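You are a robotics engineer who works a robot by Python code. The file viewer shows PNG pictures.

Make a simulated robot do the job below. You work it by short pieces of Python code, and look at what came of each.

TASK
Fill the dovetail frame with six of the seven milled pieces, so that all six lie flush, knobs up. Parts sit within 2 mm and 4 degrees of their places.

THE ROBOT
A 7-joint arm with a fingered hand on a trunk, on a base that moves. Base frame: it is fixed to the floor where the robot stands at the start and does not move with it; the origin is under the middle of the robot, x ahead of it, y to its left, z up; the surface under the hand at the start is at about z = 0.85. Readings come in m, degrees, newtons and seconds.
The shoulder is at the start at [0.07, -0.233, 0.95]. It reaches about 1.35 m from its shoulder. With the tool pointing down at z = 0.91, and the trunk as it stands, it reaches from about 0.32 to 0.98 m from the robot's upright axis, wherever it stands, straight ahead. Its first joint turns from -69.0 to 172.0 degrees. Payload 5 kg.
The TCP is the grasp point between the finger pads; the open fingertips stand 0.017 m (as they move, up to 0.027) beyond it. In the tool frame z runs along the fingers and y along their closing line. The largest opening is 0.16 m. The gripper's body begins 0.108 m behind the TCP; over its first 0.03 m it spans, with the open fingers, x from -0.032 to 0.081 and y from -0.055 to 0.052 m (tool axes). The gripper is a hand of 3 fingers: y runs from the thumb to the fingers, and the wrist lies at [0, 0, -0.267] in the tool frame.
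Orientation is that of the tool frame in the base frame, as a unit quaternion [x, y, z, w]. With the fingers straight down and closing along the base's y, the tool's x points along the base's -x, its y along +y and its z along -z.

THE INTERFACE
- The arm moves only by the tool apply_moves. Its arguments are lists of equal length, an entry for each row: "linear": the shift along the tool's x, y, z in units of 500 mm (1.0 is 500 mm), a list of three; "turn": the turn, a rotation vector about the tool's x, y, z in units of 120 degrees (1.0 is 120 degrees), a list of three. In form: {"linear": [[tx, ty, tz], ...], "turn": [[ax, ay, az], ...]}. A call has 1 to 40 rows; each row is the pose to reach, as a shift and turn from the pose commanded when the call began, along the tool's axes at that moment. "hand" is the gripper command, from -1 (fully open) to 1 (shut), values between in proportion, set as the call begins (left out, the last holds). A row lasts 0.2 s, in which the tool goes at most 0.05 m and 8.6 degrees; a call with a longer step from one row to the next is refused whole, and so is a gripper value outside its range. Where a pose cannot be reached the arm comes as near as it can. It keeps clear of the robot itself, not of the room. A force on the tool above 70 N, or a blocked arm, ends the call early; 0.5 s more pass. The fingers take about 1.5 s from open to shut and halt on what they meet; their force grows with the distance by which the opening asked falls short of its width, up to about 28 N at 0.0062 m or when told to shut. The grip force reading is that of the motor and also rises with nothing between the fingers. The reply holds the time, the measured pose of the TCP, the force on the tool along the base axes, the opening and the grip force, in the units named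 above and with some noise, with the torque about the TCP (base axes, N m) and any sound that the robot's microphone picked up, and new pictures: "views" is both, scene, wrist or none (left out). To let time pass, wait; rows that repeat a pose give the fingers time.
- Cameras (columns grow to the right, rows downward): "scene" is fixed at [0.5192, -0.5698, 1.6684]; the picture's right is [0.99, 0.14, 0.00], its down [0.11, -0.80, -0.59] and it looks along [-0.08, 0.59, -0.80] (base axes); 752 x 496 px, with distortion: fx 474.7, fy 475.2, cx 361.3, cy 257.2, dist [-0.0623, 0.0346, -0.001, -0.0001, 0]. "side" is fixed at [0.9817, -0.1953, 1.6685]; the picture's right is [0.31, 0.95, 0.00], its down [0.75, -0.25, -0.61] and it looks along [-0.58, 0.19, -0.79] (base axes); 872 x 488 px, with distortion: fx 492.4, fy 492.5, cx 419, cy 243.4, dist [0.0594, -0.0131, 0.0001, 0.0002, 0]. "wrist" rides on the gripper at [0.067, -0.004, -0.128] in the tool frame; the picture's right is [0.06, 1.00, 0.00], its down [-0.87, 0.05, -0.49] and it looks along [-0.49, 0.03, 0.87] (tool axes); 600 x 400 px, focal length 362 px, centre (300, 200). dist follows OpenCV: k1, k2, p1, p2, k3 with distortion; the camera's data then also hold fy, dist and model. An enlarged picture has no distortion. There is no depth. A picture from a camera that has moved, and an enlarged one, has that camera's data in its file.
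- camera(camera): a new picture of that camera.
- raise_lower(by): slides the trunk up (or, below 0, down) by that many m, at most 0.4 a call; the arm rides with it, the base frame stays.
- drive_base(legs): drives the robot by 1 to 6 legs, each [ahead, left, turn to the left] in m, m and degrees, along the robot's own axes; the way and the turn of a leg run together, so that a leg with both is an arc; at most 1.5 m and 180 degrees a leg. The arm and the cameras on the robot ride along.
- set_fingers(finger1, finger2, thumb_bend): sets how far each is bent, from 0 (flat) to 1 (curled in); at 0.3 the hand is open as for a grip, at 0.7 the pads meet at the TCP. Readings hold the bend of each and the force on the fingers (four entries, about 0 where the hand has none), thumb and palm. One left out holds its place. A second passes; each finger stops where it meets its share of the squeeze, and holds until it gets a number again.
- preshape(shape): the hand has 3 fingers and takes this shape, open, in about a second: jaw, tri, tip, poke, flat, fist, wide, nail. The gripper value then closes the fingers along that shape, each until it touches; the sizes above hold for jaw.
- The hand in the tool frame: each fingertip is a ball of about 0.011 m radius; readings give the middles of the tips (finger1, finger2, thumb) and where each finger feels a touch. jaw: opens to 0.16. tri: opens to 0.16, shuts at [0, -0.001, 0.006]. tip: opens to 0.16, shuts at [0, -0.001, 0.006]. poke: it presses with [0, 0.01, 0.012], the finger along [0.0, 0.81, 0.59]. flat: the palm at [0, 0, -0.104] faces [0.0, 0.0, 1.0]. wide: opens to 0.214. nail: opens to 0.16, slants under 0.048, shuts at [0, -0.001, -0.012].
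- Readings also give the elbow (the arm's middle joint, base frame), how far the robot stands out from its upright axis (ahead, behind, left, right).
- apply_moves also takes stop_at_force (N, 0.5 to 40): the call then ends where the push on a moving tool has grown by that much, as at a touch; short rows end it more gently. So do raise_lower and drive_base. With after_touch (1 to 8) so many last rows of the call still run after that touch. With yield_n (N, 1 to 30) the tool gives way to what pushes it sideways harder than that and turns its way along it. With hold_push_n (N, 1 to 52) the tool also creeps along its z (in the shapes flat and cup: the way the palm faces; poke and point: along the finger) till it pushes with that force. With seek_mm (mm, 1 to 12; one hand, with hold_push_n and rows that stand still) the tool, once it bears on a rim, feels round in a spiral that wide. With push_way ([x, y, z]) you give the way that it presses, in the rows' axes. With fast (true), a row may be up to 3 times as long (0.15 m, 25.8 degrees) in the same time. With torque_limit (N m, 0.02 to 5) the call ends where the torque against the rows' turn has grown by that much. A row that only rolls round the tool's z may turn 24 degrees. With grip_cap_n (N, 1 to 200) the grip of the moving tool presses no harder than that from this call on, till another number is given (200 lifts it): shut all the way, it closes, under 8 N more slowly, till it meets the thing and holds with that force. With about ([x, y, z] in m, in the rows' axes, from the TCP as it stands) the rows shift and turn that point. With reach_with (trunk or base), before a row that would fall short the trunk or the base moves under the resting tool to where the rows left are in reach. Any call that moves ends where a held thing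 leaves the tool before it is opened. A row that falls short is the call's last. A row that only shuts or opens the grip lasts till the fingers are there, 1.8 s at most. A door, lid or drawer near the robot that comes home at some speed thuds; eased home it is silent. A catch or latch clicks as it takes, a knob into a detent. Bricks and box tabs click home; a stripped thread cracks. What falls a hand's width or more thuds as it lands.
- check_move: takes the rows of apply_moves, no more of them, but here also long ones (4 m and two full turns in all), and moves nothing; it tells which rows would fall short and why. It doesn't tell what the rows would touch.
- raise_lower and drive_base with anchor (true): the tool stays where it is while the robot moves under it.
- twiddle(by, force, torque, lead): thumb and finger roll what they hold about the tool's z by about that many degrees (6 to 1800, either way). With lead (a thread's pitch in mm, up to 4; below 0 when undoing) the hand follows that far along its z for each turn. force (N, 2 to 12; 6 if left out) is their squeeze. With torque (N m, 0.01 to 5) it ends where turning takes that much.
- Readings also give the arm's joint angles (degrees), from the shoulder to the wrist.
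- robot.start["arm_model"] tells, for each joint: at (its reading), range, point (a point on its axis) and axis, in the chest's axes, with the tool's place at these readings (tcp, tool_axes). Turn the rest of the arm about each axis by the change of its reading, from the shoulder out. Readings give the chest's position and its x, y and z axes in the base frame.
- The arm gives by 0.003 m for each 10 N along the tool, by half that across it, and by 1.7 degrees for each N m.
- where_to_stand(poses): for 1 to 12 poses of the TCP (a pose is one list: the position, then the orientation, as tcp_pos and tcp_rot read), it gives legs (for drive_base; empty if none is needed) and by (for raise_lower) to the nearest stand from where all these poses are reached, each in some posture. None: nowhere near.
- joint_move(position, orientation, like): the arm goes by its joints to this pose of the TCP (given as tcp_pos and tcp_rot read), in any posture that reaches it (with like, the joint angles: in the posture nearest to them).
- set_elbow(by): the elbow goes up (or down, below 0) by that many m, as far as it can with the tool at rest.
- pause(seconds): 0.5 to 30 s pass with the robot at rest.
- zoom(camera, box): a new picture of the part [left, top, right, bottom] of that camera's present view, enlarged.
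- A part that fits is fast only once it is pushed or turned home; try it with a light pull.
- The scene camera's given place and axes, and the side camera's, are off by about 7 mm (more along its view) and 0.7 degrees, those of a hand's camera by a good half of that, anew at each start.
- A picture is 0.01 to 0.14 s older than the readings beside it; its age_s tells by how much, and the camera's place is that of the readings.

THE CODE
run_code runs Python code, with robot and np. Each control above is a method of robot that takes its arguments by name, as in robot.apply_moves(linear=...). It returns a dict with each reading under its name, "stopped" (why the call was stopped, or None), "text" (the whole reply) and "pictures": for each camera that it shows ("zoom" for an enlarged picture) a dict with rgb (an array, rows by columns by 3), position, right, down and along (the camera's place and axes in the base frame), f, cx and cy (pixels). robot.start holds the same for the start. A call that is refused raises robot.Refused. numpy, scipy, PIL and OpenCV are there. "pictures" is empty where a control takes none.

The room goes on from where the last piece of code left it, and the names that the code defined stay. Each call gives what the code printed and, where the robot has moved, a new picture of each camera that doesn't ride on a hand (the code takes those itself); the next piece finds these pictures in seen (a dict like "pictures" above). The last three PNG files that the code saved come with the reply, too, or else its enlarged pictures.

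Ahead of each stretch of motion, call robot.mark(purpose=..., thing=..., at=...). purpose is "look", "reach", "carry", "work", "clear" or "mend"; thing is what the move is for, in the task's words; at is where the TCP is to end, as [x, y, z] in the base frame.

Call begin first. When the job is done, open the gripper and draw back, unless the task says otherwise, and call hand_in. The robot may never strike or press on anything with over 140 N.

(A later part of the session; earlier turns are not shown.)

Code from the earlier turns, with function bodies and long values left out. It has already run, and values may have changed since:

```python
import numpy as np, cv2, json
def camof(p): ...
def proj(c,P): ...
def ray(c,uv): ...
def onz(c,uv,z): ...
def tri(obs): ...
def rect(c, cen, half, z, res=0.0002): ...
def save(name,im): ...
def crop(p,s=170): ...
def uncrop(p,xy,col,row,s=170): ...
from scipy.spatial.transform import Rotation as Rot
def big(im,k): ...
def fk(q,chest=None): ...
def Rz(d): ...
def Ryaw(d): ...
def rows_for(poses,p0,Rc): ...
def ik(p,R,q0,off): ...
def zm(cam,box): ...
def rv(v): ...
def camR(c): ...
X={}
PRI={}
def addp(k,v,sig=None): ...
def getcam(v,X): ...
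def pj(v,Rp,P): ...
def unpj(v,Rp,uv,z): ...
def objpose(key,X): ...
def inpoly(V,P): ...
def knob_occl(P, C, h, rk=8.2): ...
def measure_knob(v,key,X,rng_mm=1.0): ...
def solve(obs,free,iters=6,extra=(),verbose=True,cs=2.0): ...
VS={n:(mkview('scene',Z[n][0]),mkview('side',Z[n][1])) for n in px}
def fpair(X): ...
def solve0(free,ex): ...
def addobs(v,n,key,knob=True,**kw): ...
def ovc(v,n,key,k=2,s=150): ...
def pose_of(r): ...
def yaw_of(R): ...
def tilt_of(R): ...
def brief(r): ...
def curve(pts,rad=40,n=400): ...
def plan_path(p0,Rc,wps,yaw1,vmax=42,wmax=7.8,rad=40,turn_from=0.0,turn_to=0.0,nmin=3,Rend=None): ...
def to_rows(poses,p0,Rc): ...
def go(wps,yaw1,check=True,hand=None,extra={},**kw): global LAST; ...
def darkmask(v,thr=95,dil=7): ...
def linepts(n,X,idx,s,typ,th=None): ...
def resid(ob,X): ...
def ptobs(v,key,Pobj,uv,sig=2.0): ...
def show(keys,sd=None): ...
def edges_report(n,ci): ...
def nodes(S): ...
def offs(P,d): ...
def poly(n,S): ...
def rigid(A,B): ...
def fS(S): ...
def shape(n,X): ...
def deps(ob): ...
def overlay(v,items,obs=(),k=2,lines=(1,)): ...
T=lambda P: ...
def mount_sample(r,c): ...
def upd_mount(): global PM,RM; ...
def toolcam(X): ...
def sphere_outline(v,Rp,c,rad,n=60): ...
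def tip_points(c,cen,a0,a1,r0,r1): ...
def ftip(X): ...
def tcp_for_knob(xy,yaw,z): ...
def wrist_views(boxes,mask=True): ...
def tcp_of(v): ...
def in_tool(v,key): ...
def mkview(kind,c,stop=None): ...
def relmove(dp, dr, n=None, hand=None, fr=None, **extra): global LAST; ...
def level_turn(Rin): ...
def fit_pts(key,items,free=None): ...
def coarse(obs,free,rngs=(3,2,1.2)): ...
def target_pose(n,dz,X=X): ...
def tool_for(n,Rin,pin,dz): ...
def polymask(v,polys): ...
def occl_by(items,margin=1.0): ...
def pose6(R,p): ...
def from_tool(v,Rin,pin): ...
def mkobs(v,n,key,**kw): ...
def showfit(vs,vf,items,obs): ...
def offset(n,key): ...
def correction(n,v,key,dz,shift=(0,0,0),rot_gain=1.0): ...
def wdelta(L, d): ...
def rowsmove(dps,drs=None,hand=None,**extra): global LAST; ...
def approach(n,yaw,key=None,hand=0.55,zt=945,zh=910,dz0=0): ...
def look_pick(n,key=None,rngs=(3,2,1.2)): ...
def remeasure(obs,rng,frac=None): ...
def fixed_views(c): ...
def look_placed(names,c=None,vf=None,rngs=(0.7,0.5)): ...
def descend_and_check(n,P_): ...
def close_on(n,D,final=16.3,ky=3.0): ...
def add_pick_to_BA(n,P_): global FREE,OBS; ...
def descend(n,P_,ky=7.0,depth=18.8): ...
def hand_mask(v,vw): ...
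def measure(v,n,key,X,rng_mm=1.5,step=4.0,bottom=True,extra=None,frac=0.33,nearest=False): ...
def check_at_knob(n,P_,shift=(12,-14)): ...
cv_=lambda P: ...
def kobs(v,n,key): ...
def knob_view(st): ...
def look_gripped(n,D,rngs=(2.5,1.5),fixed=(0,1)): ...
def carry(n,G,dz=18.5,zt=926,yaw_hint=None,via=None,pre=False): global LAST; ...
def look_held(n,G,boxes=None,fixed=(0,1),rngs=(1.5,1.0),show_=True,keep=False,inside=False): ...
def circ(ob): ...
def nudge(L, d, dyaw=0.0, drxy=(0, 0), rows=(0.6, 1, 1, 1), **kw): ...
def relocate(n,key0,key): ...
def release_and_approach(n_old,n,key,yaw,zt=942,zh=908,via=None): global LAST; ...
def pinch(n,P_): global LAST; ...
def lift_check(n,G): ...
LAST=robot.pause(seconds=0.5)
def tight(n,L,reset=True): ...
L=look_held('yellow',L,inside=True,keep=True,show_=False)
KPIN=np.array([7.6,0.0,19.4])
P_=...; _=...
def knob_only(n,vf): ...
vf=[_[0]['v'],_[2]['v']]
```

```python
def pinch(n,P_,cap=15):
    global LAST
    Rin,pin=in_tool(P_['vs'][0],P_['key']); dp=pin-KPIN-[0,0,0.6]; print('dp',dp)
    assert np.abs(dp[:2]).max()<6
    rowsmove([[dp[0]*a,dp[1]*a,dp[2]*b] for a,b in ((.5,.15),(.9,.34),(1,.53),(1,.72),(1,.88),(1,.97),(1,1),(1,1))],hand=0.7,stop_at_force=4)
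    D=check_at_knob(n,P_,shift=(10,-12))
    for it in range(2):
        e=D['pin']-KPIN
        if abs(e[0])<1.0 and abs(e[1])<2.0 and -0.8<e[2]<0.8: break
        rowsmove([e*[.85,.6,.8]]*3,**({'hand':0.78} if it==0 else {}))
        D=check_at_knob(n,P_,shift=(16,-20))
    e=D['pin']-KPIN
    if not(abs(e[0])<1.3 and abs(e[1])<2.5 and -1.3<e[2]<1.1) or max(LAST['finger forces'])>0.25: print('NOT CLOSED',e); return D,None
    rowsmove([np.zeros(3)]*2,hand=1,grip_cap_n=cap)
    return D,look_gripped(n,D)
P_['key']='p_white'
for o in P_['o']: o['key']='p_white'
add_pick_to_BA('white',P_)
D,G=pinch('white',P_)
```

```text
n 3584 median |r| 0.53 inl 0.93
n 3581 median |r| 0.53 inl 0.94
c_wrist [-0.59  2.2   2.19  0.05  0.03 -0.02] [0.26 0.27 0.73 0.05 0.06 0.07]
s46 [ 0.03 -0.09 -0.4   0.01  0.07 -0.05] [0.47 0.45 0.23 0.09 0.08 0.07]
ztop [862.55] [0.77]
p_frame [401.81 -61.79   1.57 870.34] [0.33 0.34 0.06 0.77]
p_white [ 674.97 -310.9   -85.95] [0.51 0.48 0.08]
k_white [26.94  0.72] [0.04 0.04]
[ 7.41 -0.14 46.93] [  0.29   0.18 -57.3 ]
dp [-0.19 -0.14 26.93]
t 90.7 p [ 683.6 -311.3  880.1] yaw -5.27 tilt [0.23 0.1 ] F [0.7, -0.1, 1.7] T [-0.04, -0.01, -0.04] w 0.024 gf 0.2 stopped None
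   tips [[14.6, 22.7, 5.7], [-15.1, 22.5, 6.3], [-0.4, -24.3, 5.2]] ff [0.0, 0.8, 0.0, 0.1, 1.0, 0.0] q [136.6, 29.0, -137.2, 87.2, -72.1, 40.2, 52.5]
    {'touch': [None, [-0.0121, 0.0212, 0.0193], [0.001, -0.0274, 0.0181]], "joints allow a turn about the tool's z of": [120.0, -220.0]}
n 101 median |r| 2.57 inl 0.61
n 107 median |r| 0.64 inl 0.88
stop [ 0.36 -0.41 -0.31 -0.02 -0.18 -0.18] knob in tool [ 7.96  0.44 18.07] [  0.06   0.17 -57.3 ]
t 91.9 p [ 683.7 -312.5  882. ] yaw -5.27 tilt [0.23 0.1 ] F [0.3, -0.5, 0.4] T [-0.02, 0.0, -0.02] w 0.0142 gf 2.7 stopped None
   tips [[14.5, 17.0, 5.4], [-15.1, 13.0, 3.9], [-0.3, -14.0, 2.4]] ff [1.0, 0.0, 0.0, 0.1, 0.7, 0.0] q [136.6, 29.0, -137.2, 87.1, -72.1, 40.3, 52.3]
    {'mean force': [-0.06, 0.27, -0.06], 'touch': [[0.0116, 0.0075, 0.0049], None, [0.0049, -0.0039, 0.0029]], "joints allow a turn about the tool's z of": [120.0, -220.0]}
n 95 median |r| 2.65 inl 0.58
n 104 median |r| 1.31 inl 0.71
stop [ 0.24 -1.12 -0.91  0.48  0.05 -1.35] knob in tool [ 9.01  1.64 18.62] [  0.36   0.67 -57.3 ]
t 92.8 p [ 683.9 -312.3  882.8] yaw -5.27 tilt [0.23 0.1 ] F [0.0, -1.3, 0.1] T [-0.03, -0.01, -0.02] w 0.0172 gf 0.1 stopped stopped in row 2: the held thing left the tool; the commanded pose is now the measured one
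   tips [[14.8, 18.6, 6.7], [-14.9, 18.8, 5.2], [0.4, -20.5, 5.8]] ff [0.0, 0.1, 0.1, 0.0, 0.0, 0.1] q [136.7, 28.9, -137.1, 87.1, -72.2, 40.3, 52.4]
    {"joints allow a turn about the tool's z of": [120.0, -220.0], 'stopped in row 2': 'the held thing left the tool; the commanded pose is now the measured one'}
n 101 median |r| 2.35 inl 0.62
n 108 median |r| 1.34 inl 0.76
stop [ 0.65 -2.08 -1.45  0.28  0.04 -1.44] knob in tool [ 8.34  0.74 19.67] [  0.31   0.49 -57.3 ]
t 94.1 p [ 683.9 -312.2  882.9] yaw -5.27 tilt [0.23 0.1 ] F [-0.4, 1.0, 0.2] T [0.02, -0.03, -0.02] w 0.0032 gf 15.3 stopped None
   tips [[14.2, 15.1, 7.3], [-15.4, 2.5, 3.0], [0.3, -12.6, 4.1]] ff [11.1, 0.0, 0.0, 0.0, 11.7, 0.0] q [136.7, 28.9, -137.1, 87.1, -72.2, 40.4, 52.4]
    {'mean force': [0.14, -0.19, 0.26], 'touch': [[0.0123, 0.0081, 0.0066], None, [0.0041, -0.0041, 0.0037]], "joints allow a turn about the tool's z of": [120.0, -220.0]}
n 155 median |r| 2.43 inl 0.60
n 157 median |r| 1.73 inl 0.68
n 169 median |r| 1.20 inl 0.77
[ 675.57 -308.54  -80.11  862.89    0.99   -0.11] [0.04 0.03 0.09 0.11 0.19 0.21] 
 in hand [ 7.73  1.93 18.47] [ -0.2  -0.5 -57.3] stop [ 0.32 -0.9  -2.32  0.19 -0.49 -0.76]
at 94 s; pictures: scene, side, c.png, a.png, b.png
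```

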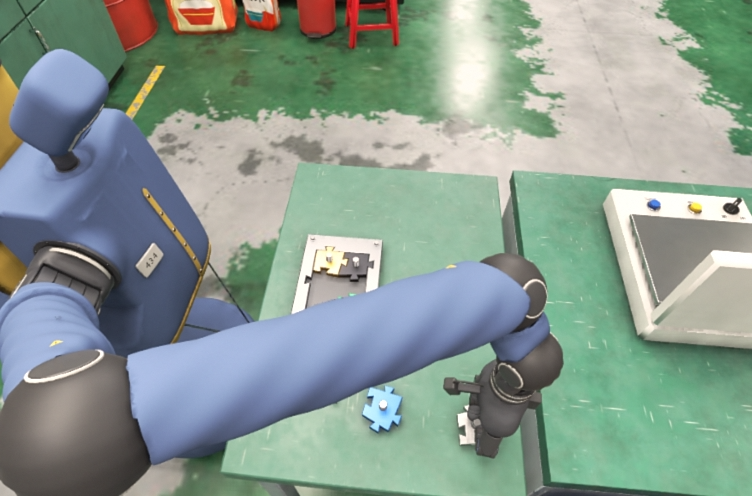

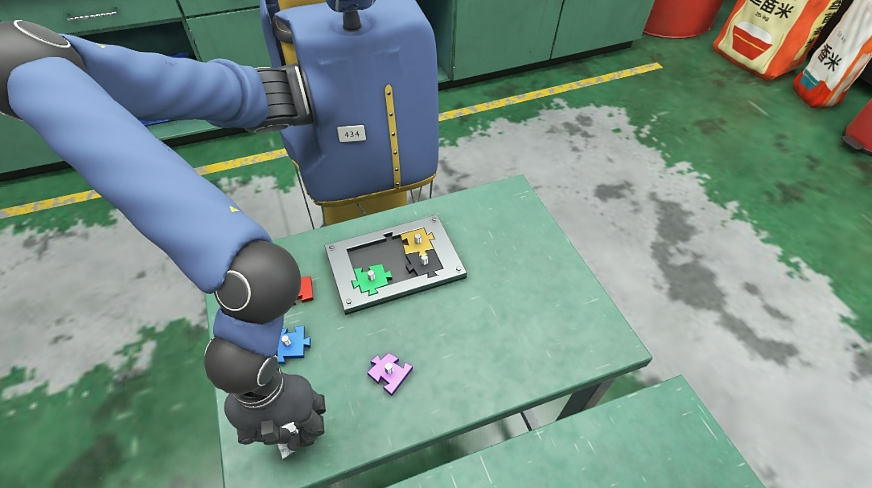

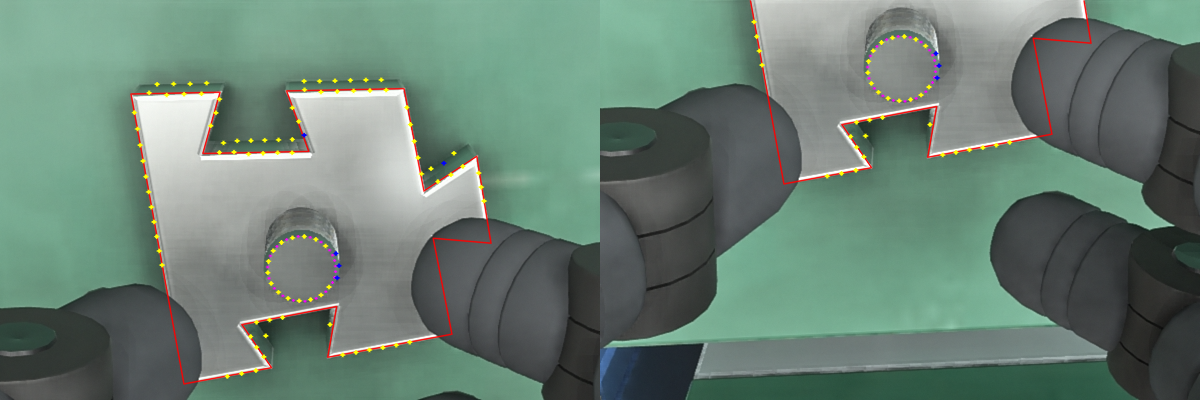

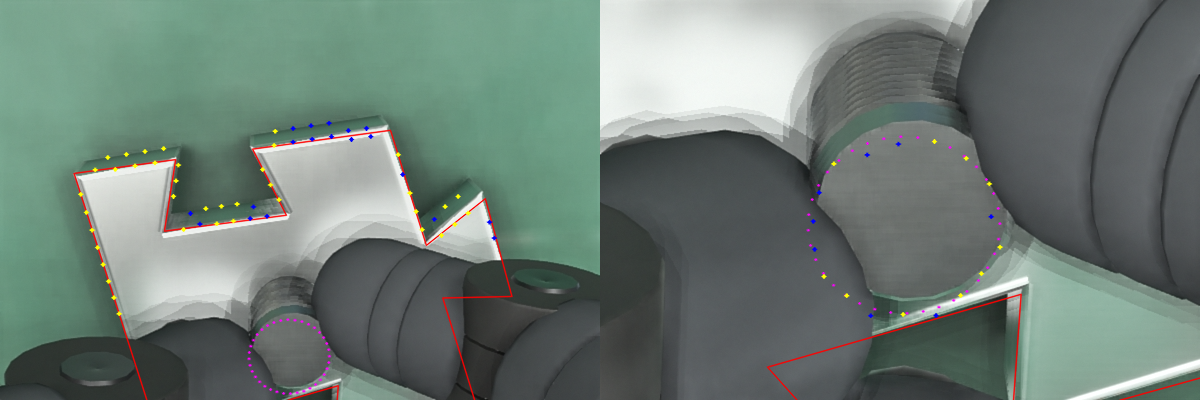

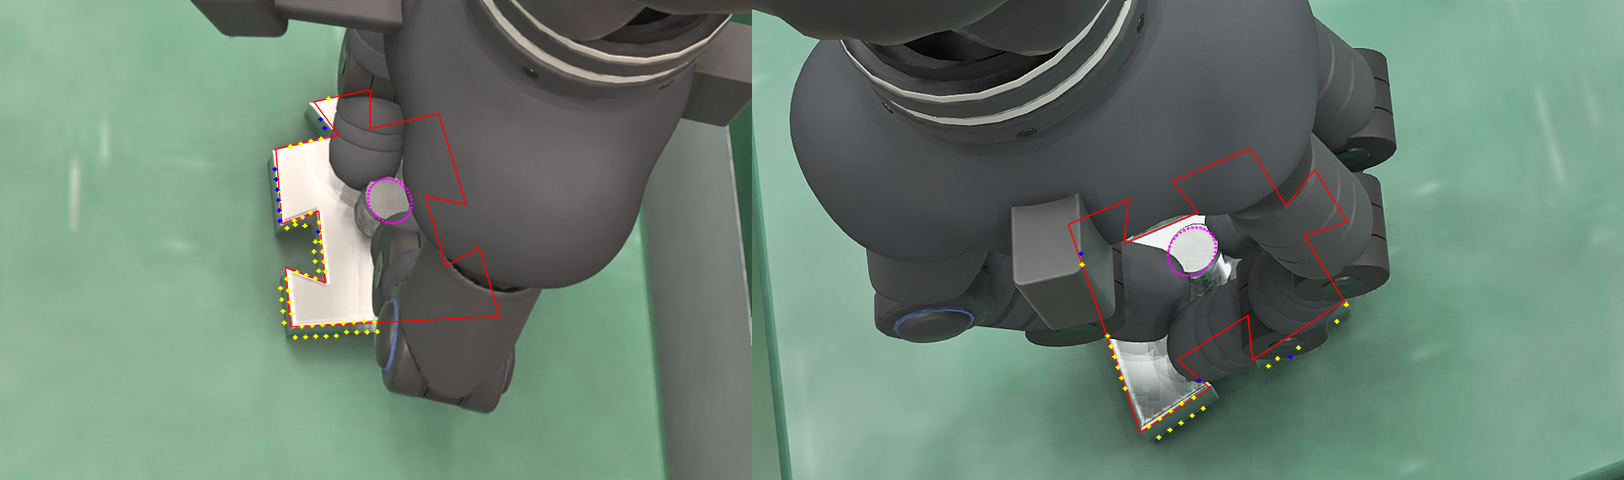

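```python
key,st=G['key'],G['st']; v0=G['vs'][0]; vk=G['op'][-1]['v']; Vw=shape('white',X)[0]
Ro,po=objpose(key,X); U_=pj(v0,getcam(v0,X),np.c_[Vw,0*Vw[:,0]-1]@Ro.T+po)
def near(u): return int(np.argmin(np.linalg.norm(U_-u,axis=1)))
pts=[(74,172),(390,127),(484,194),(163,231),(287,210)]; ids=[near(np.array(p)) for p in pts]; print(ids)
X[st][:]=0; PRI[st]=(np.zeros(6),np.array([.8,.8,.8,.12,.12,.12]))
X[key]=np.array([675.5,-309,-80,X['ztop'][0],0,0]); PRI[key]=(X[key].copy(),np.array([10,10,10,.2,.2,.2]))
fit_pts(key,[(v0,[[*Vw[i],-.7] for i in ids],pts),(vk,[[0,0,X['knob'][0]]],[(303,208)])],free=[key,st])
PRI[key]=(X[key].copy(),np.array([2,2,2,1,1,1]))
for o in G['op']:
    if not o.get('knob'): o['kw']['nearest']=(o['v']['kind']=='wrist')
for rg in (0.9,0.7,0.6): remeasure(G['op'],rg); sd=solve(G['op'],[key,st])
Rin,pin=in_tool(v0,key); print(X[key],'\n in hand',pin,Rin[:,2]*57.3,'stop',X[st]); G.update(Rin=Rin,pin=pin)
showfit([v0,vk],G['vf'],[('white',key)],G['op'])
```

```text
[11, 0, 2, 13, 14]
[array([ 0.7, -1.5, -2.2, -0.8, -2.2, -0.3,  1.4, -3.5, -1.8,  1.1]), array([1.6, 2. ])]
n 177 median |r| 0.62 inl 0.88
n 176 median |r| 0.64 inl 0.92
n 177 median |r| 0.61 inl 0.92
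[ 675.19 -308.33  -78.93  862.88   -0.44   -0.33] 
 in hand [ 7.59  2.21 20.92] [  0.6    0.59 -57.29] stop [-0.04 -0.81  0.08 -0.07 -0.04 -0.14]
at 94 s; pictures: a.png, b.png
```

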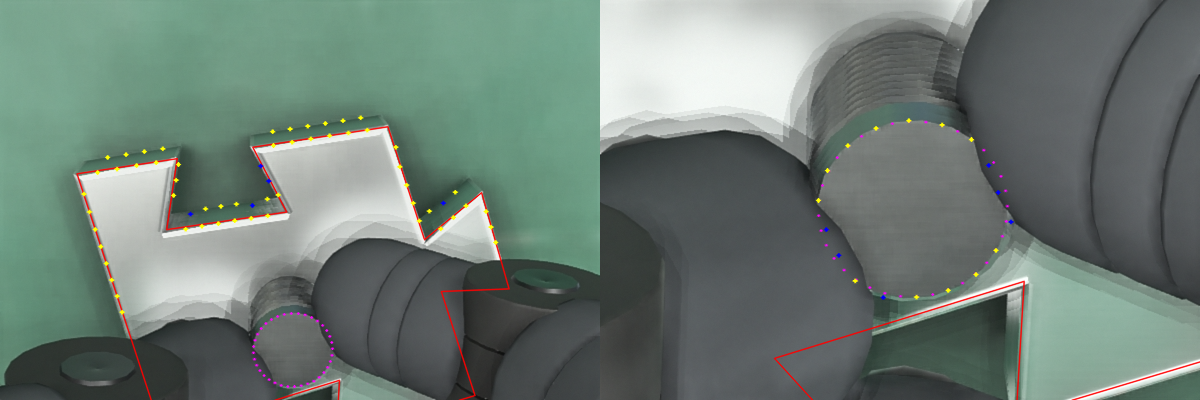

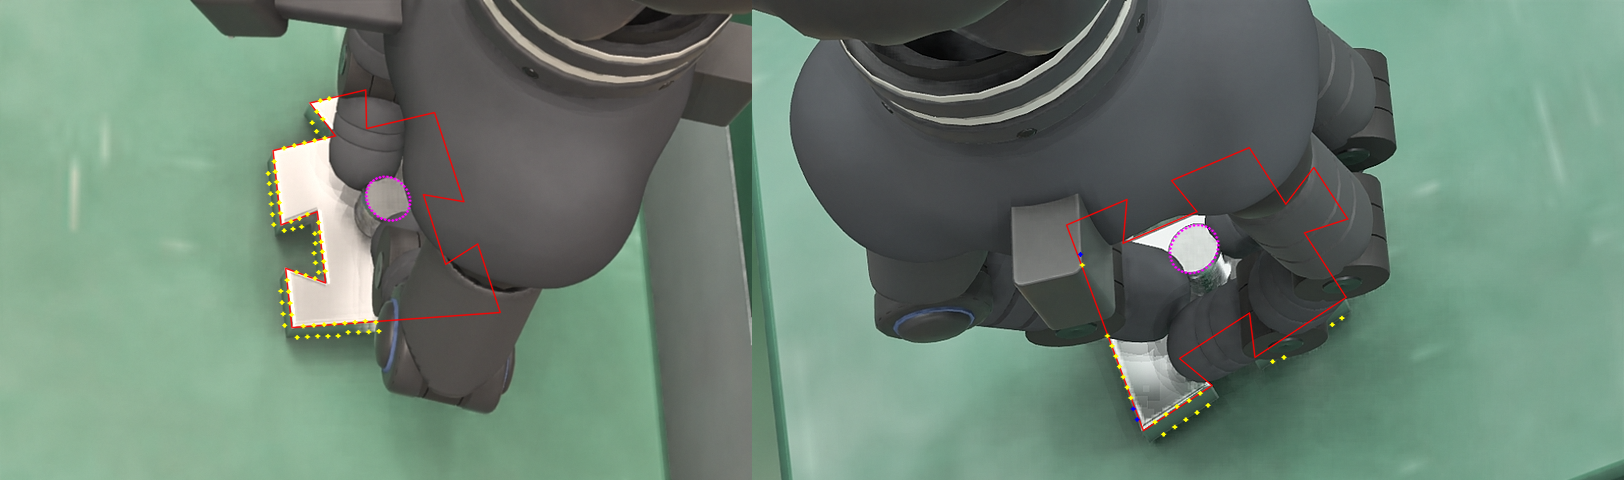

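```python
import inspect
n='white'
G0=G
robot.mark(purpose='carry',thing='white piece',at=(tool_for(n,G['Rin'],G['pin'],0)[1]/1000).tolist())
rowsmove([[0,0,-2],[0,0,-5.5],[0,0,-9],[0,0,-10]])
print(LAST['touch'])
ff=LAST['finger forces']
G1=look_gripped(n,G,rngs=(2.0,1.2))
print('moved in hand',Rot.from_matrix(G1['Rin']@G['Rin'].T).as_rotvec(degrees=True),G1['pin']-G['pin'])
```

```text
t 95.2 p [ 681.9 -310.2  891.7] yaw -5.27 tilt [0.23 0.1 ] F [0.4, 0.0, -1.1] T [-0.01, -0.04, 0.02] w 0.0021 gf 14.9 stopped None
   tips [[14.2, 15.1, 7.3], [-14.9, 2.0, 3.7], [-0.1, -11.3, 4.3]] ff [11.2, 0.0, 0.1, 0.0, 12.2, 0.1] q [137.2, 28.8, -137.0, 86.8, -72.9, 40.9, 51.9]
    {'touch': [[0.0118, 0.009, 0.0061], None, [0.0027, -0.003, 0.0056]], "joints allow a turn about the tool's z of": [120.0, -220.0]}
[[0.0118, 0.009, 0.0061], None, [0.0027, -0.003, 0.0056]]
n 177 median |r| 1.43 inl 0.76
n 178 median |r| 0.65 inl 0.85
n 175 median |r| 0.56 inl 0.90
[ 675.22 -308.77  -77.21  872.18   -5.2    -2.95] [0.03 0.04 0.09 0.11 0.14 0.19] 
 in hand [ 7.32  1.55 19.98] [  3.51   5.09 -56.97] stop [ 0.14 -0.12  0.69  0.05 -0.11  0.08]
moved in hand [ 4.56 -2.85 -1.5 ] [-0.27 -0.66 -0.95]
at 95 s; pictures: scene, side, a.png, b.png
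```

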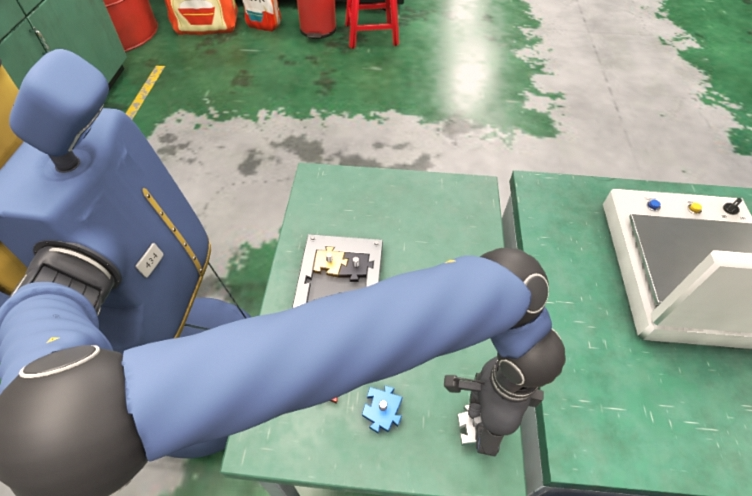

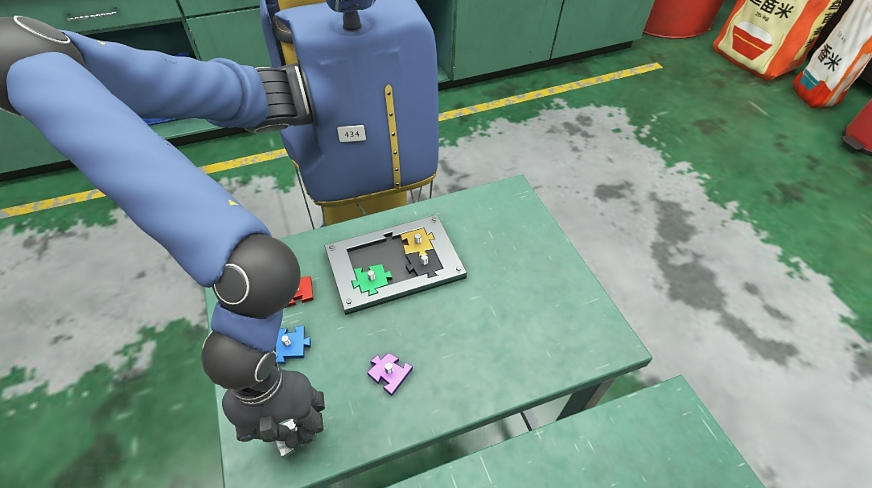

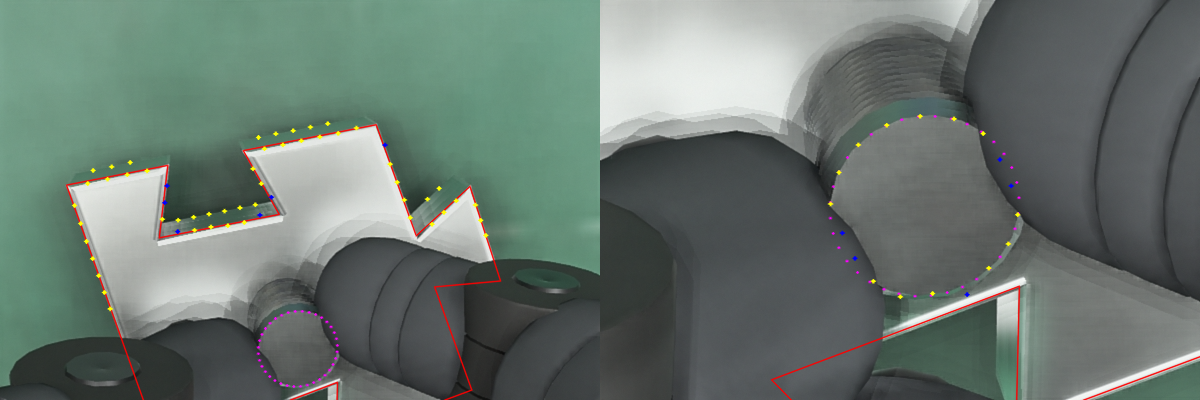

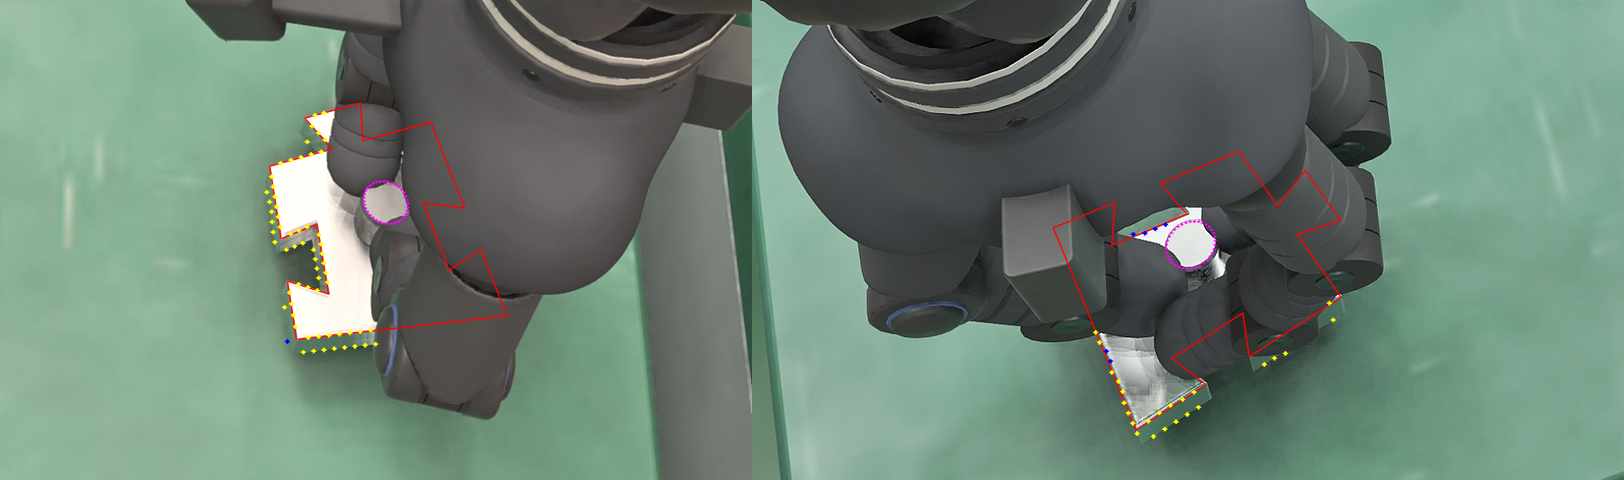

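```python
G=G1
ok=carry('white',G,zt=940)
print(ok)
L=look_held('white',G,rngs=(1.0,))
```

```text
[434.3  -53.08 908.12] 73.54658319841447 [-1.93  5.89]
rows 21
t 99.7 p [435.2 -54.2 908.4] yaw 73.72 tilt [-2.02  5.94] F [-0.9, 0.9, -1.8] T [-0.01, 0.01, -0.01] w 0.002 gf 14.7 stopped None
   tips [[14.2, 15.1, 7.3], [-14.9, 2.0, 3.7], [-0.7, -11.8, 4.5]] ff [11.3, 0.0, 0.0, 0.0, 12.1, 0.1] q [145.8, 20.9, -122.3, 116.2, -61.6, 47.9, 16.0]
    {'touch': [[0.0111, 0.0075, 0.0061], None, [0.0046, -0.0039, 0.0049]], "joints allow a turn about the tool's z of": [160.0, -190.0]}
True
n 96 median |r| 1.37 inl 0.65
offset by held pose [ 1.23 -1.58 19.12] [-0.19 -0.06  0.1 ]
n 182 median |r| 0.76 inl 0.80
n 291 median |r| 0.62 inl 0.92
offset [ 1.39 -1.83 18.82] [-0.36  0.76  0.31] sd [0.03 0.04 0.06 0.07 0.1  0.09] 
 in hand [ 7.4   1.45 20.17] [  3.03   4.49 -57.04] moved [ 0.08 -0.1   0.19] [-0.59  0.49 -0.16] stop [0.32 0.73 0.36 0.02 0.03 0.04]
at 100 s; pictures: scene, side, a.png, b.png
```

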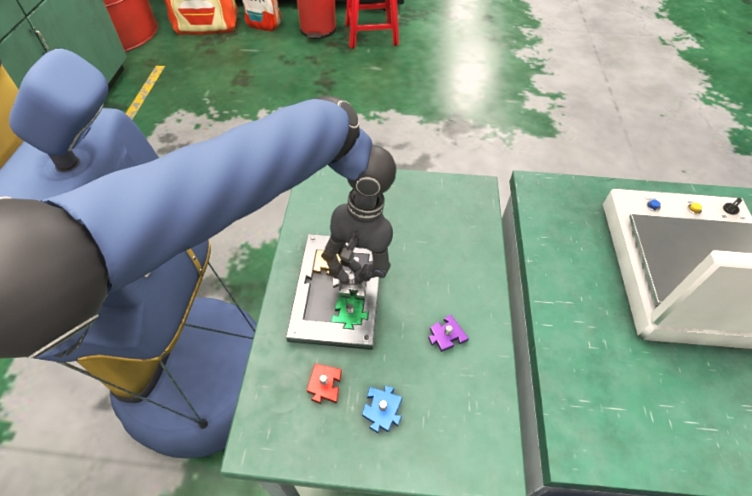

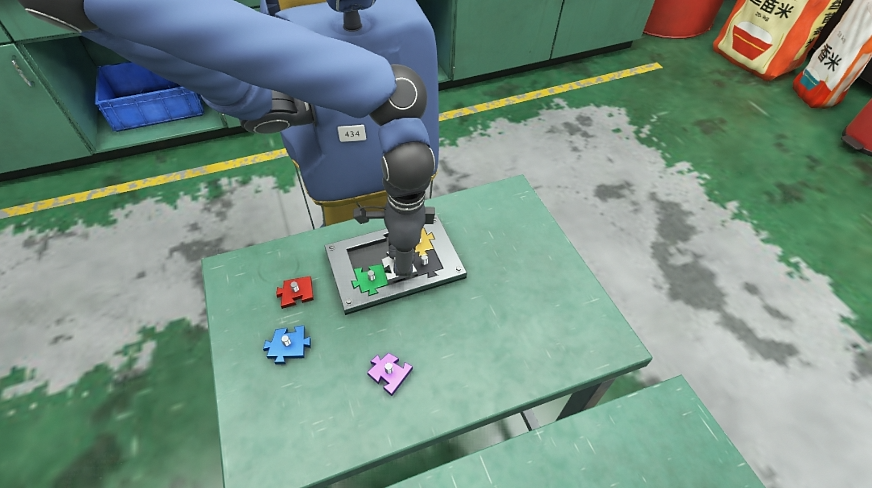

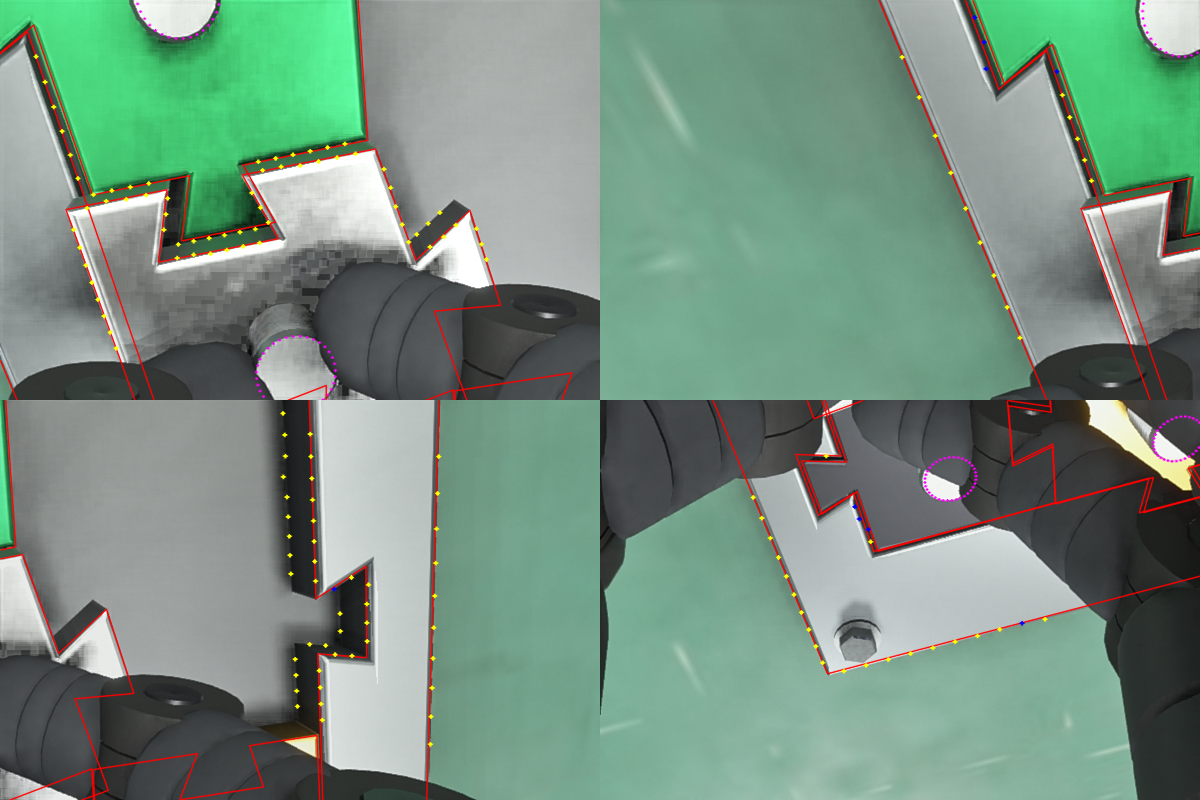

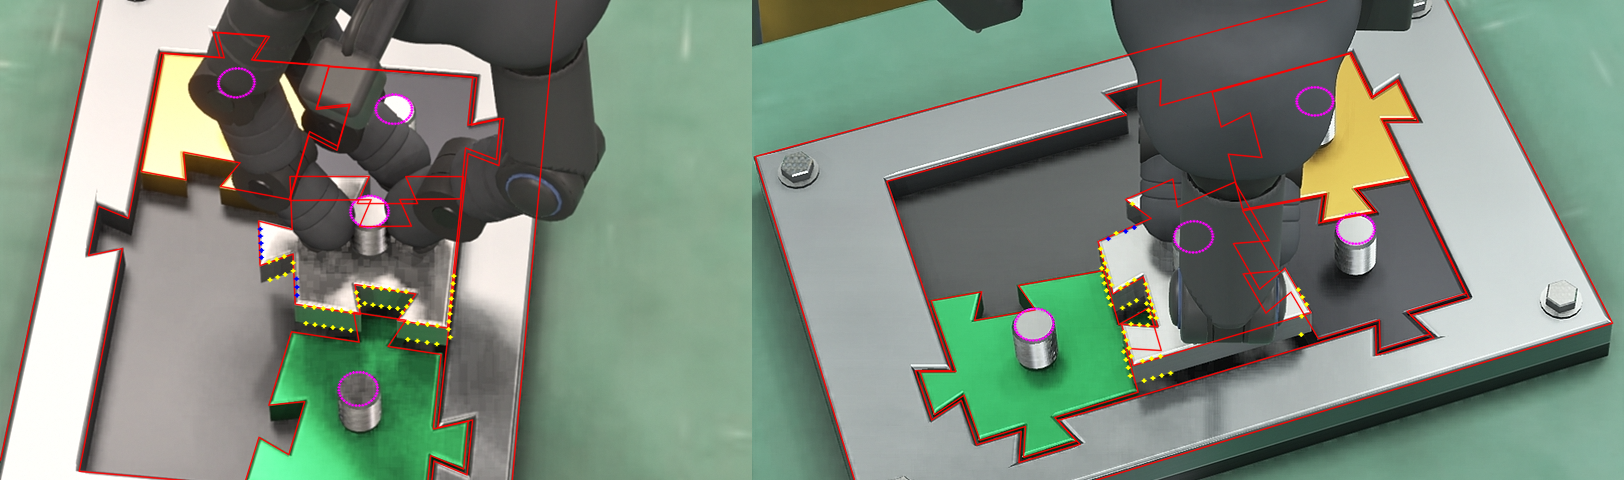

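```python
nudge(L,[-1.15,1.65,-5.4],-0.05,drxy=(0.2,-0.4),rows=(0.6,1,1,1))
L2=look_held('white',L,keep=True); tight('white',L2)
```

```text
t 100.6 p [435.  -53.  902.5] yaw 73.56 tilt [-1.83  5.51] F [-0.2, -1.2, -0.9] T [0.02, 0.03, -0.01] w 0.002 gf 14.9 stopped None
   tips [[14.2, 15.1, 7.3], [-14.9, 2.0, 3.7], [-0.7, -11.8, 4.5]] ff [11.8, 0.1, 0.1, 0.0, 12.5, 0.0] q [145.3, 21.0, -121.9, 116.7, -61.2, 46.8, 16.9]
    {'mean force': [0.14, 0.28, -0.86], 'touch': [[0.0107, 0.0082, 0.0062], None, [0.0047, -0.0045, 0.0047]], "joints allow a turn about the tool's z of": [160.0, -200.0]}
n 94 median |r| 1.37 inl 0.67
offset by held pose [ 1.2   0.61 12.46] [-0.34  0.26  0.23]
n 290 median |r| 0.59 inl 0.91
offset [ 1.28  0.3  12.41] [-0.28  0.84  0.4 ] moved [ 0.03 -0.08  0.  ] [-0.51  0.25 -0.16]
at 101 s; pictures: scene, side, a.png, b.png
```

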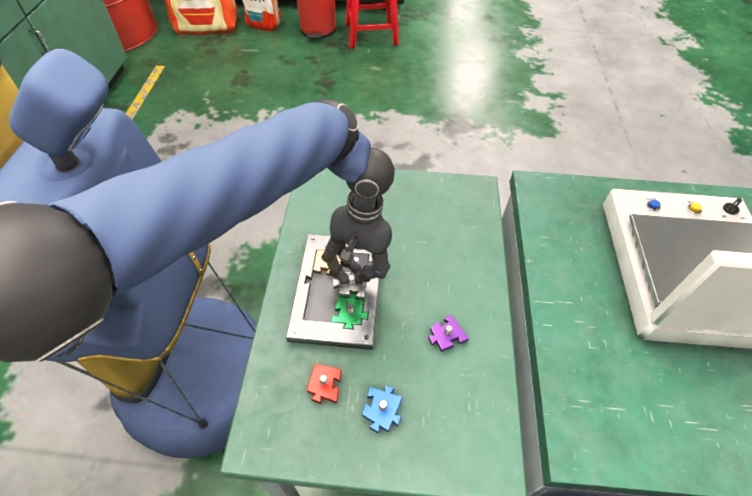

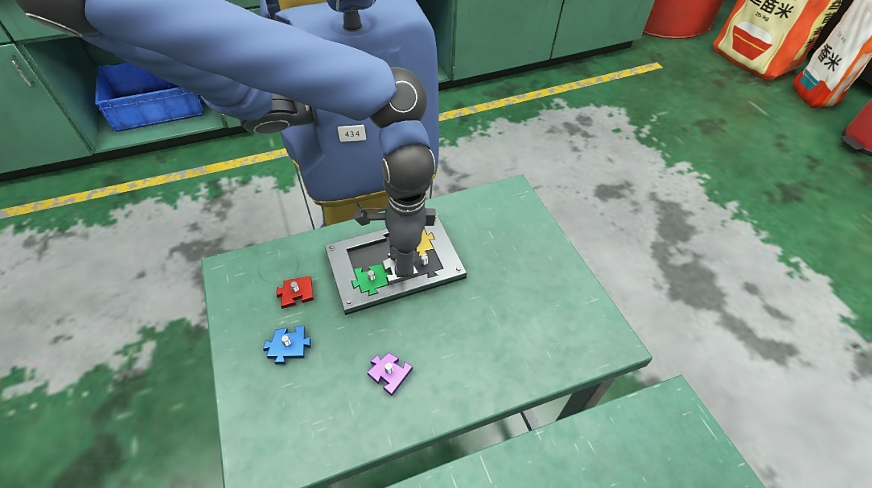

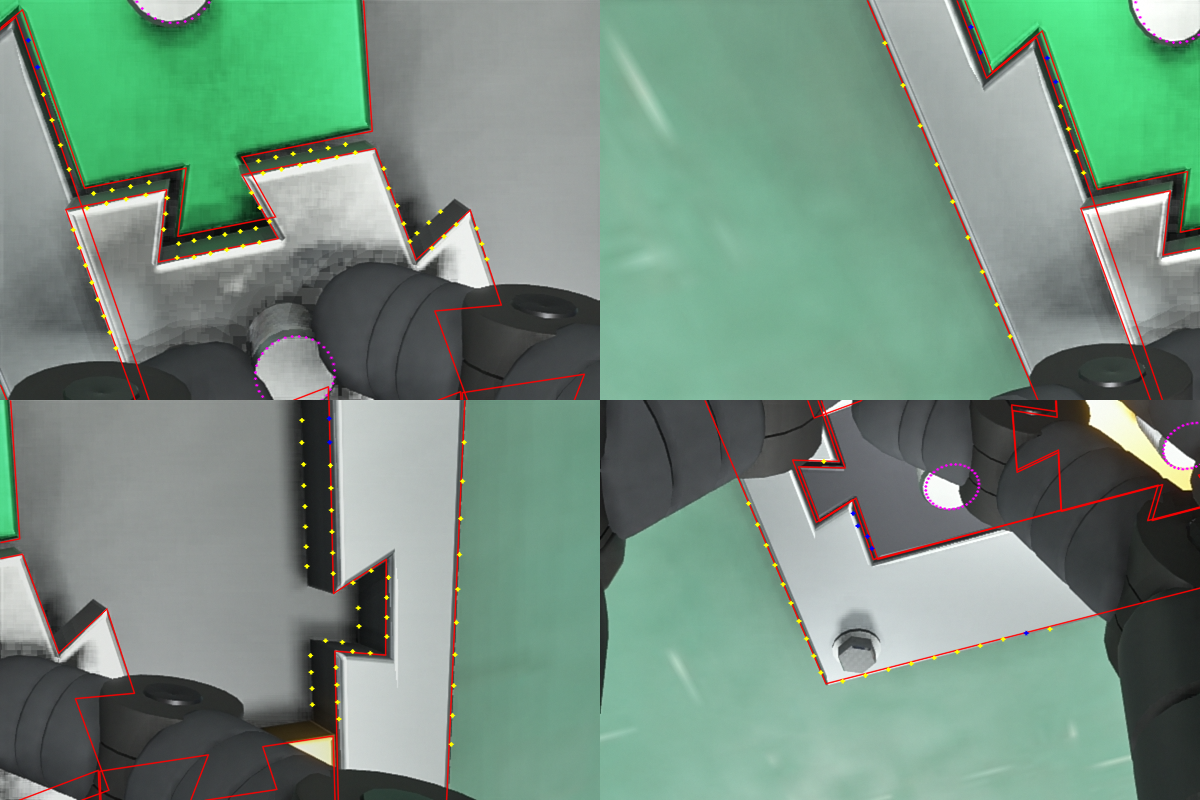

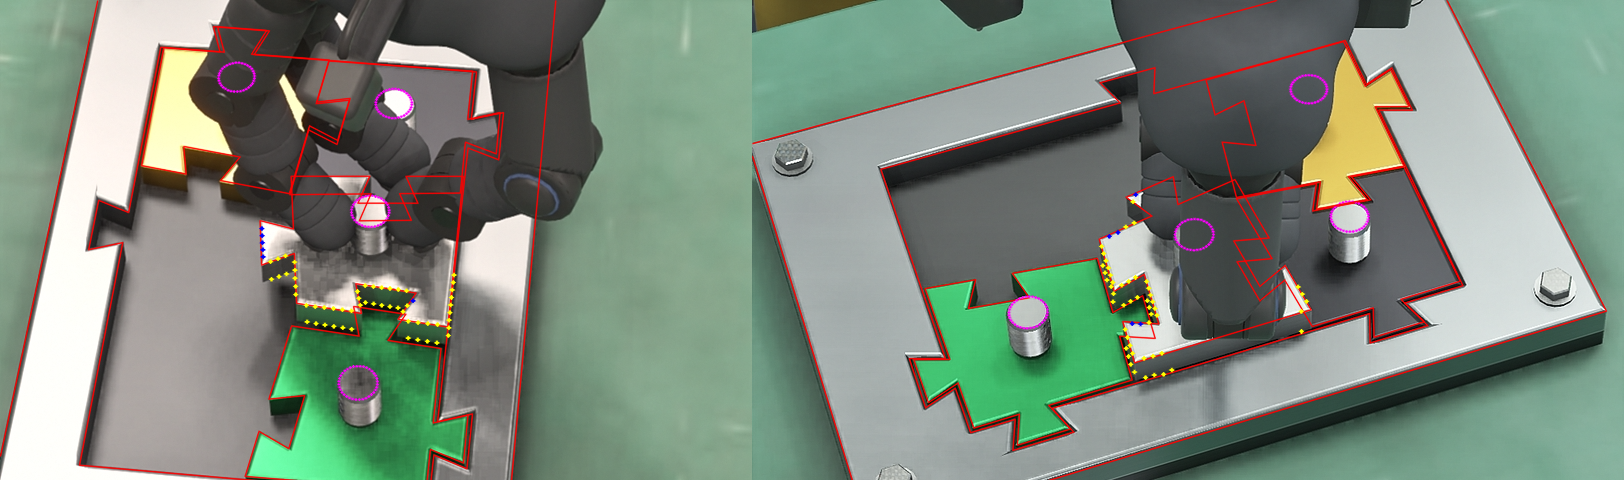

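```python
L=L2
nudge(L,[-1.2,-0.25,0.1],-0.15,drxy=(0.1,-0.3),rows=(1,1,1))
L2=look_held('white',L,keep=True); tight('white',L2)
```

```text
t 101.3 p [433.4 -52.5 902.6] yaw 73.56 tilt [-1.83  5.51] F [-0.3, -0.2, -0.5] T [0.0, 0.01, 0.01] w 0.002 gf 14.9 stopped None
   tips [[14.2, 15.1, 7.3], [-14.9, 2.0, 3.7], [-0.7, -11.8, 4.5]] ff [11.8, 0.0, 0.0, 0.1, 12.6, 0.0] q [145.4, 21.1, -121.9, 116.9, -61.2, 46.8, 16.9]
    {'mean force': [-0.02, 0.0, -1.08], 'touch': [[0.0113, 0.0088, 0.0056], None, [0.0034, -0.004, 0.0053]], "joints allow a turn about the tool's z of": [160.0, -200.0]}
n 95 median |r| 1.36 inl 0.73
offset by held pose [ 0.04  0.34 13.13] [-0.43  0.73  0.35]
n 289 median |r| 0.58 inl 0.91
offset [ 0.12  0.07 13.09] [-0.3   0.83  0.35] moved [ 0.   -0.07 -0.02] [-0.08 -0.    0.02]
at 101 s; pictures: scene, side, a.png, b.png
```

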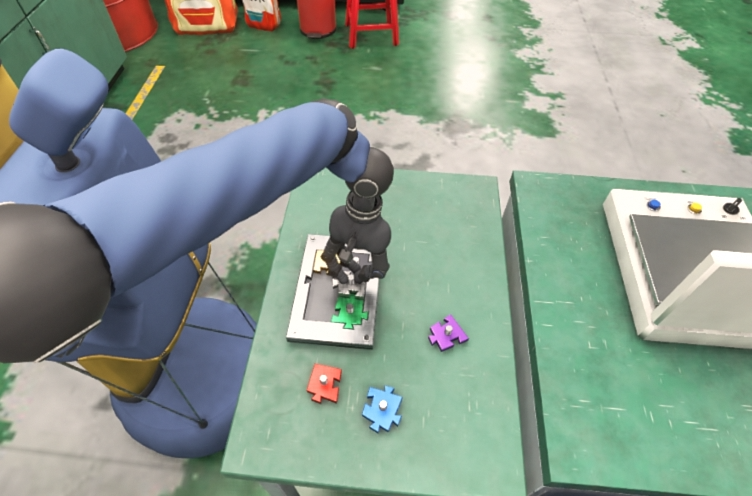

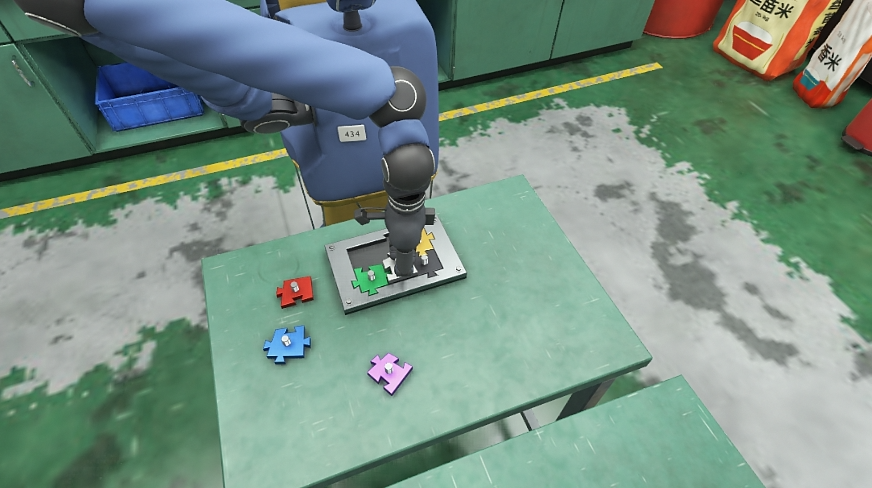

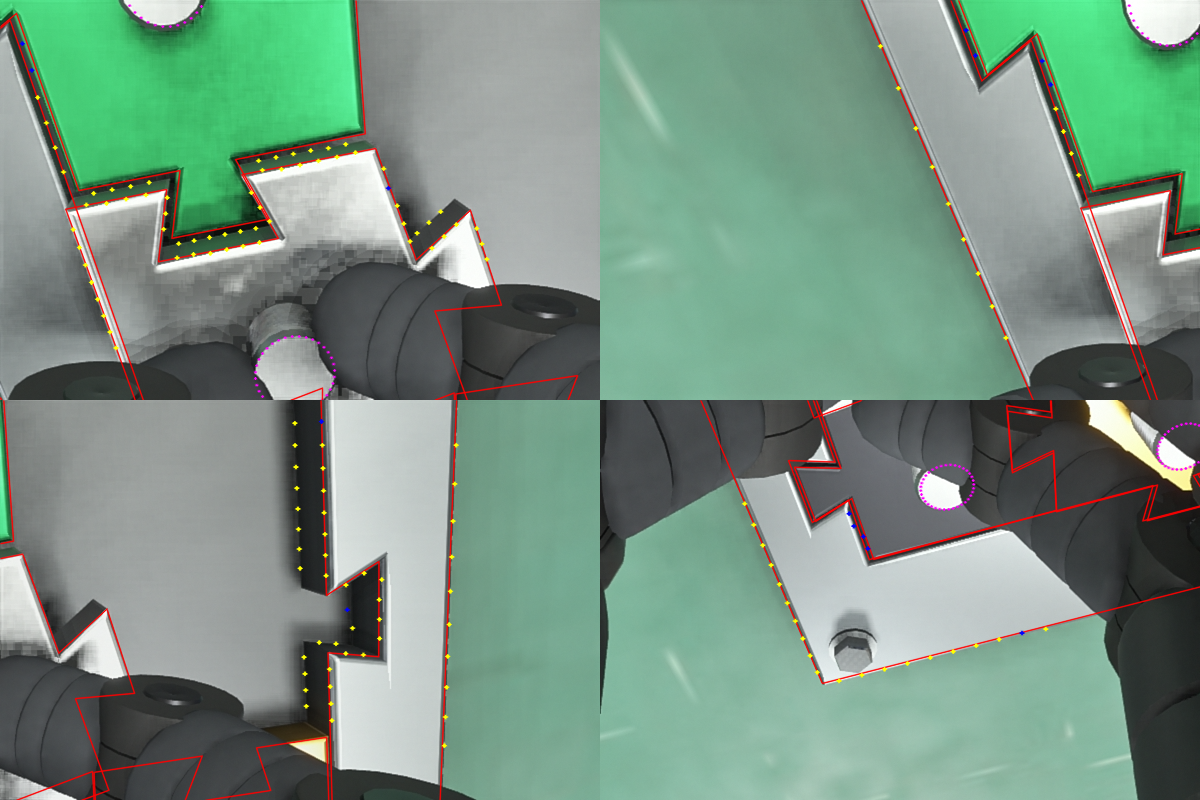

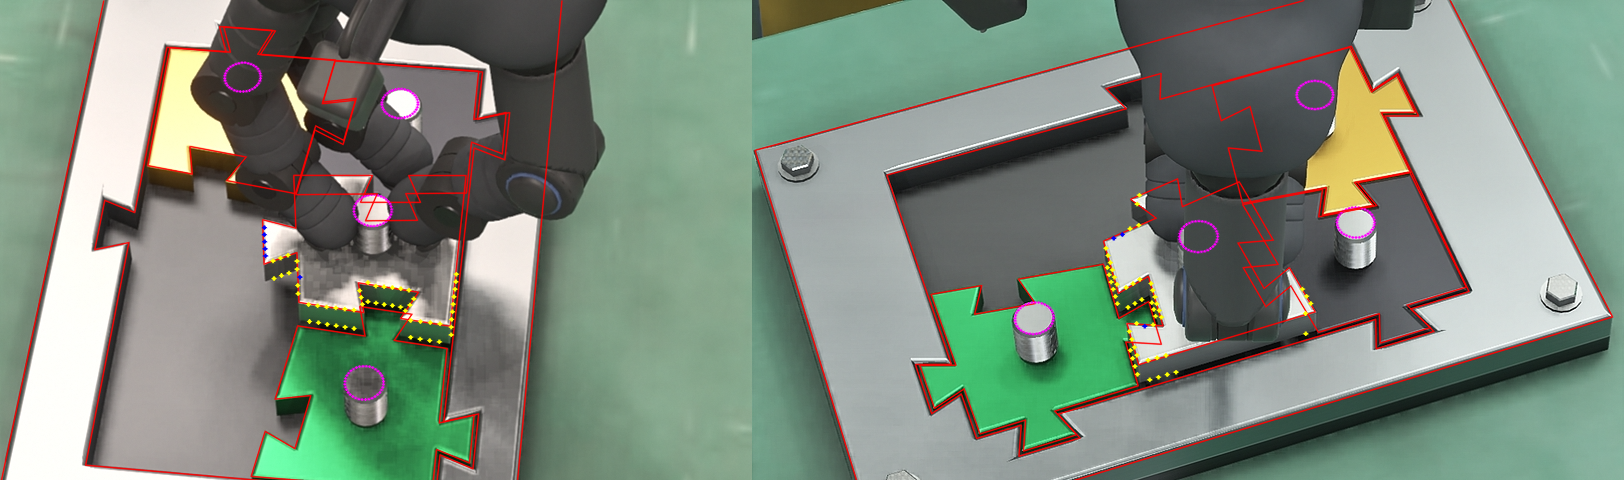

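```python
L=L2
rowsmove([wdelta(L,[0,0,-z]) for z in (1.5,4,7,10,12.5,14.3)],stop_at_force=4.5)
L3=look_held('white',L,inside=True,keep=True)
```

```text
t 103.3 p [433.5 -52.8 890.2] yaw 73.56 tilt [-1.85  5.35] F [0.0, -0.6, 1.6] T [0.02, -0.01, 0.04] w 0.0019 gf 15.3 stopped stopped in row 6: the force on the tool changed by as much as was asked; the commanded pose now lies on the row's line, as far along as the tool got
   tips [[14.2, 15.1, 7.3], [-14.9, 2.0, 3.7], [-0.7, -11.8, 4.5]] ff [12.2, 0.0, 0.1, 0.0, 13.8, 0.0] q [144.4, 21.2, -121.8, 117.6, -60.8, 45.4, 17.7]
    {'touch': [[0.0099, 0.0085, 0.0061], None, [0.0035, -0.0039, 0.0062]], "joints allow a turn about the tool's z of": [150.0, -200.0], 'stopped in row 6': "the force on the tool changed by as much as was asked; the commanded pose now lies on the row's line, as far along as the tool got"}
n 93 median |r| 1.67 inl 0.56
offset by held pose [-0.17  0.45  0.35] [-0.35  0.99  0.45]
at 103 s; pictures: scene, side, a.png, b.png
```

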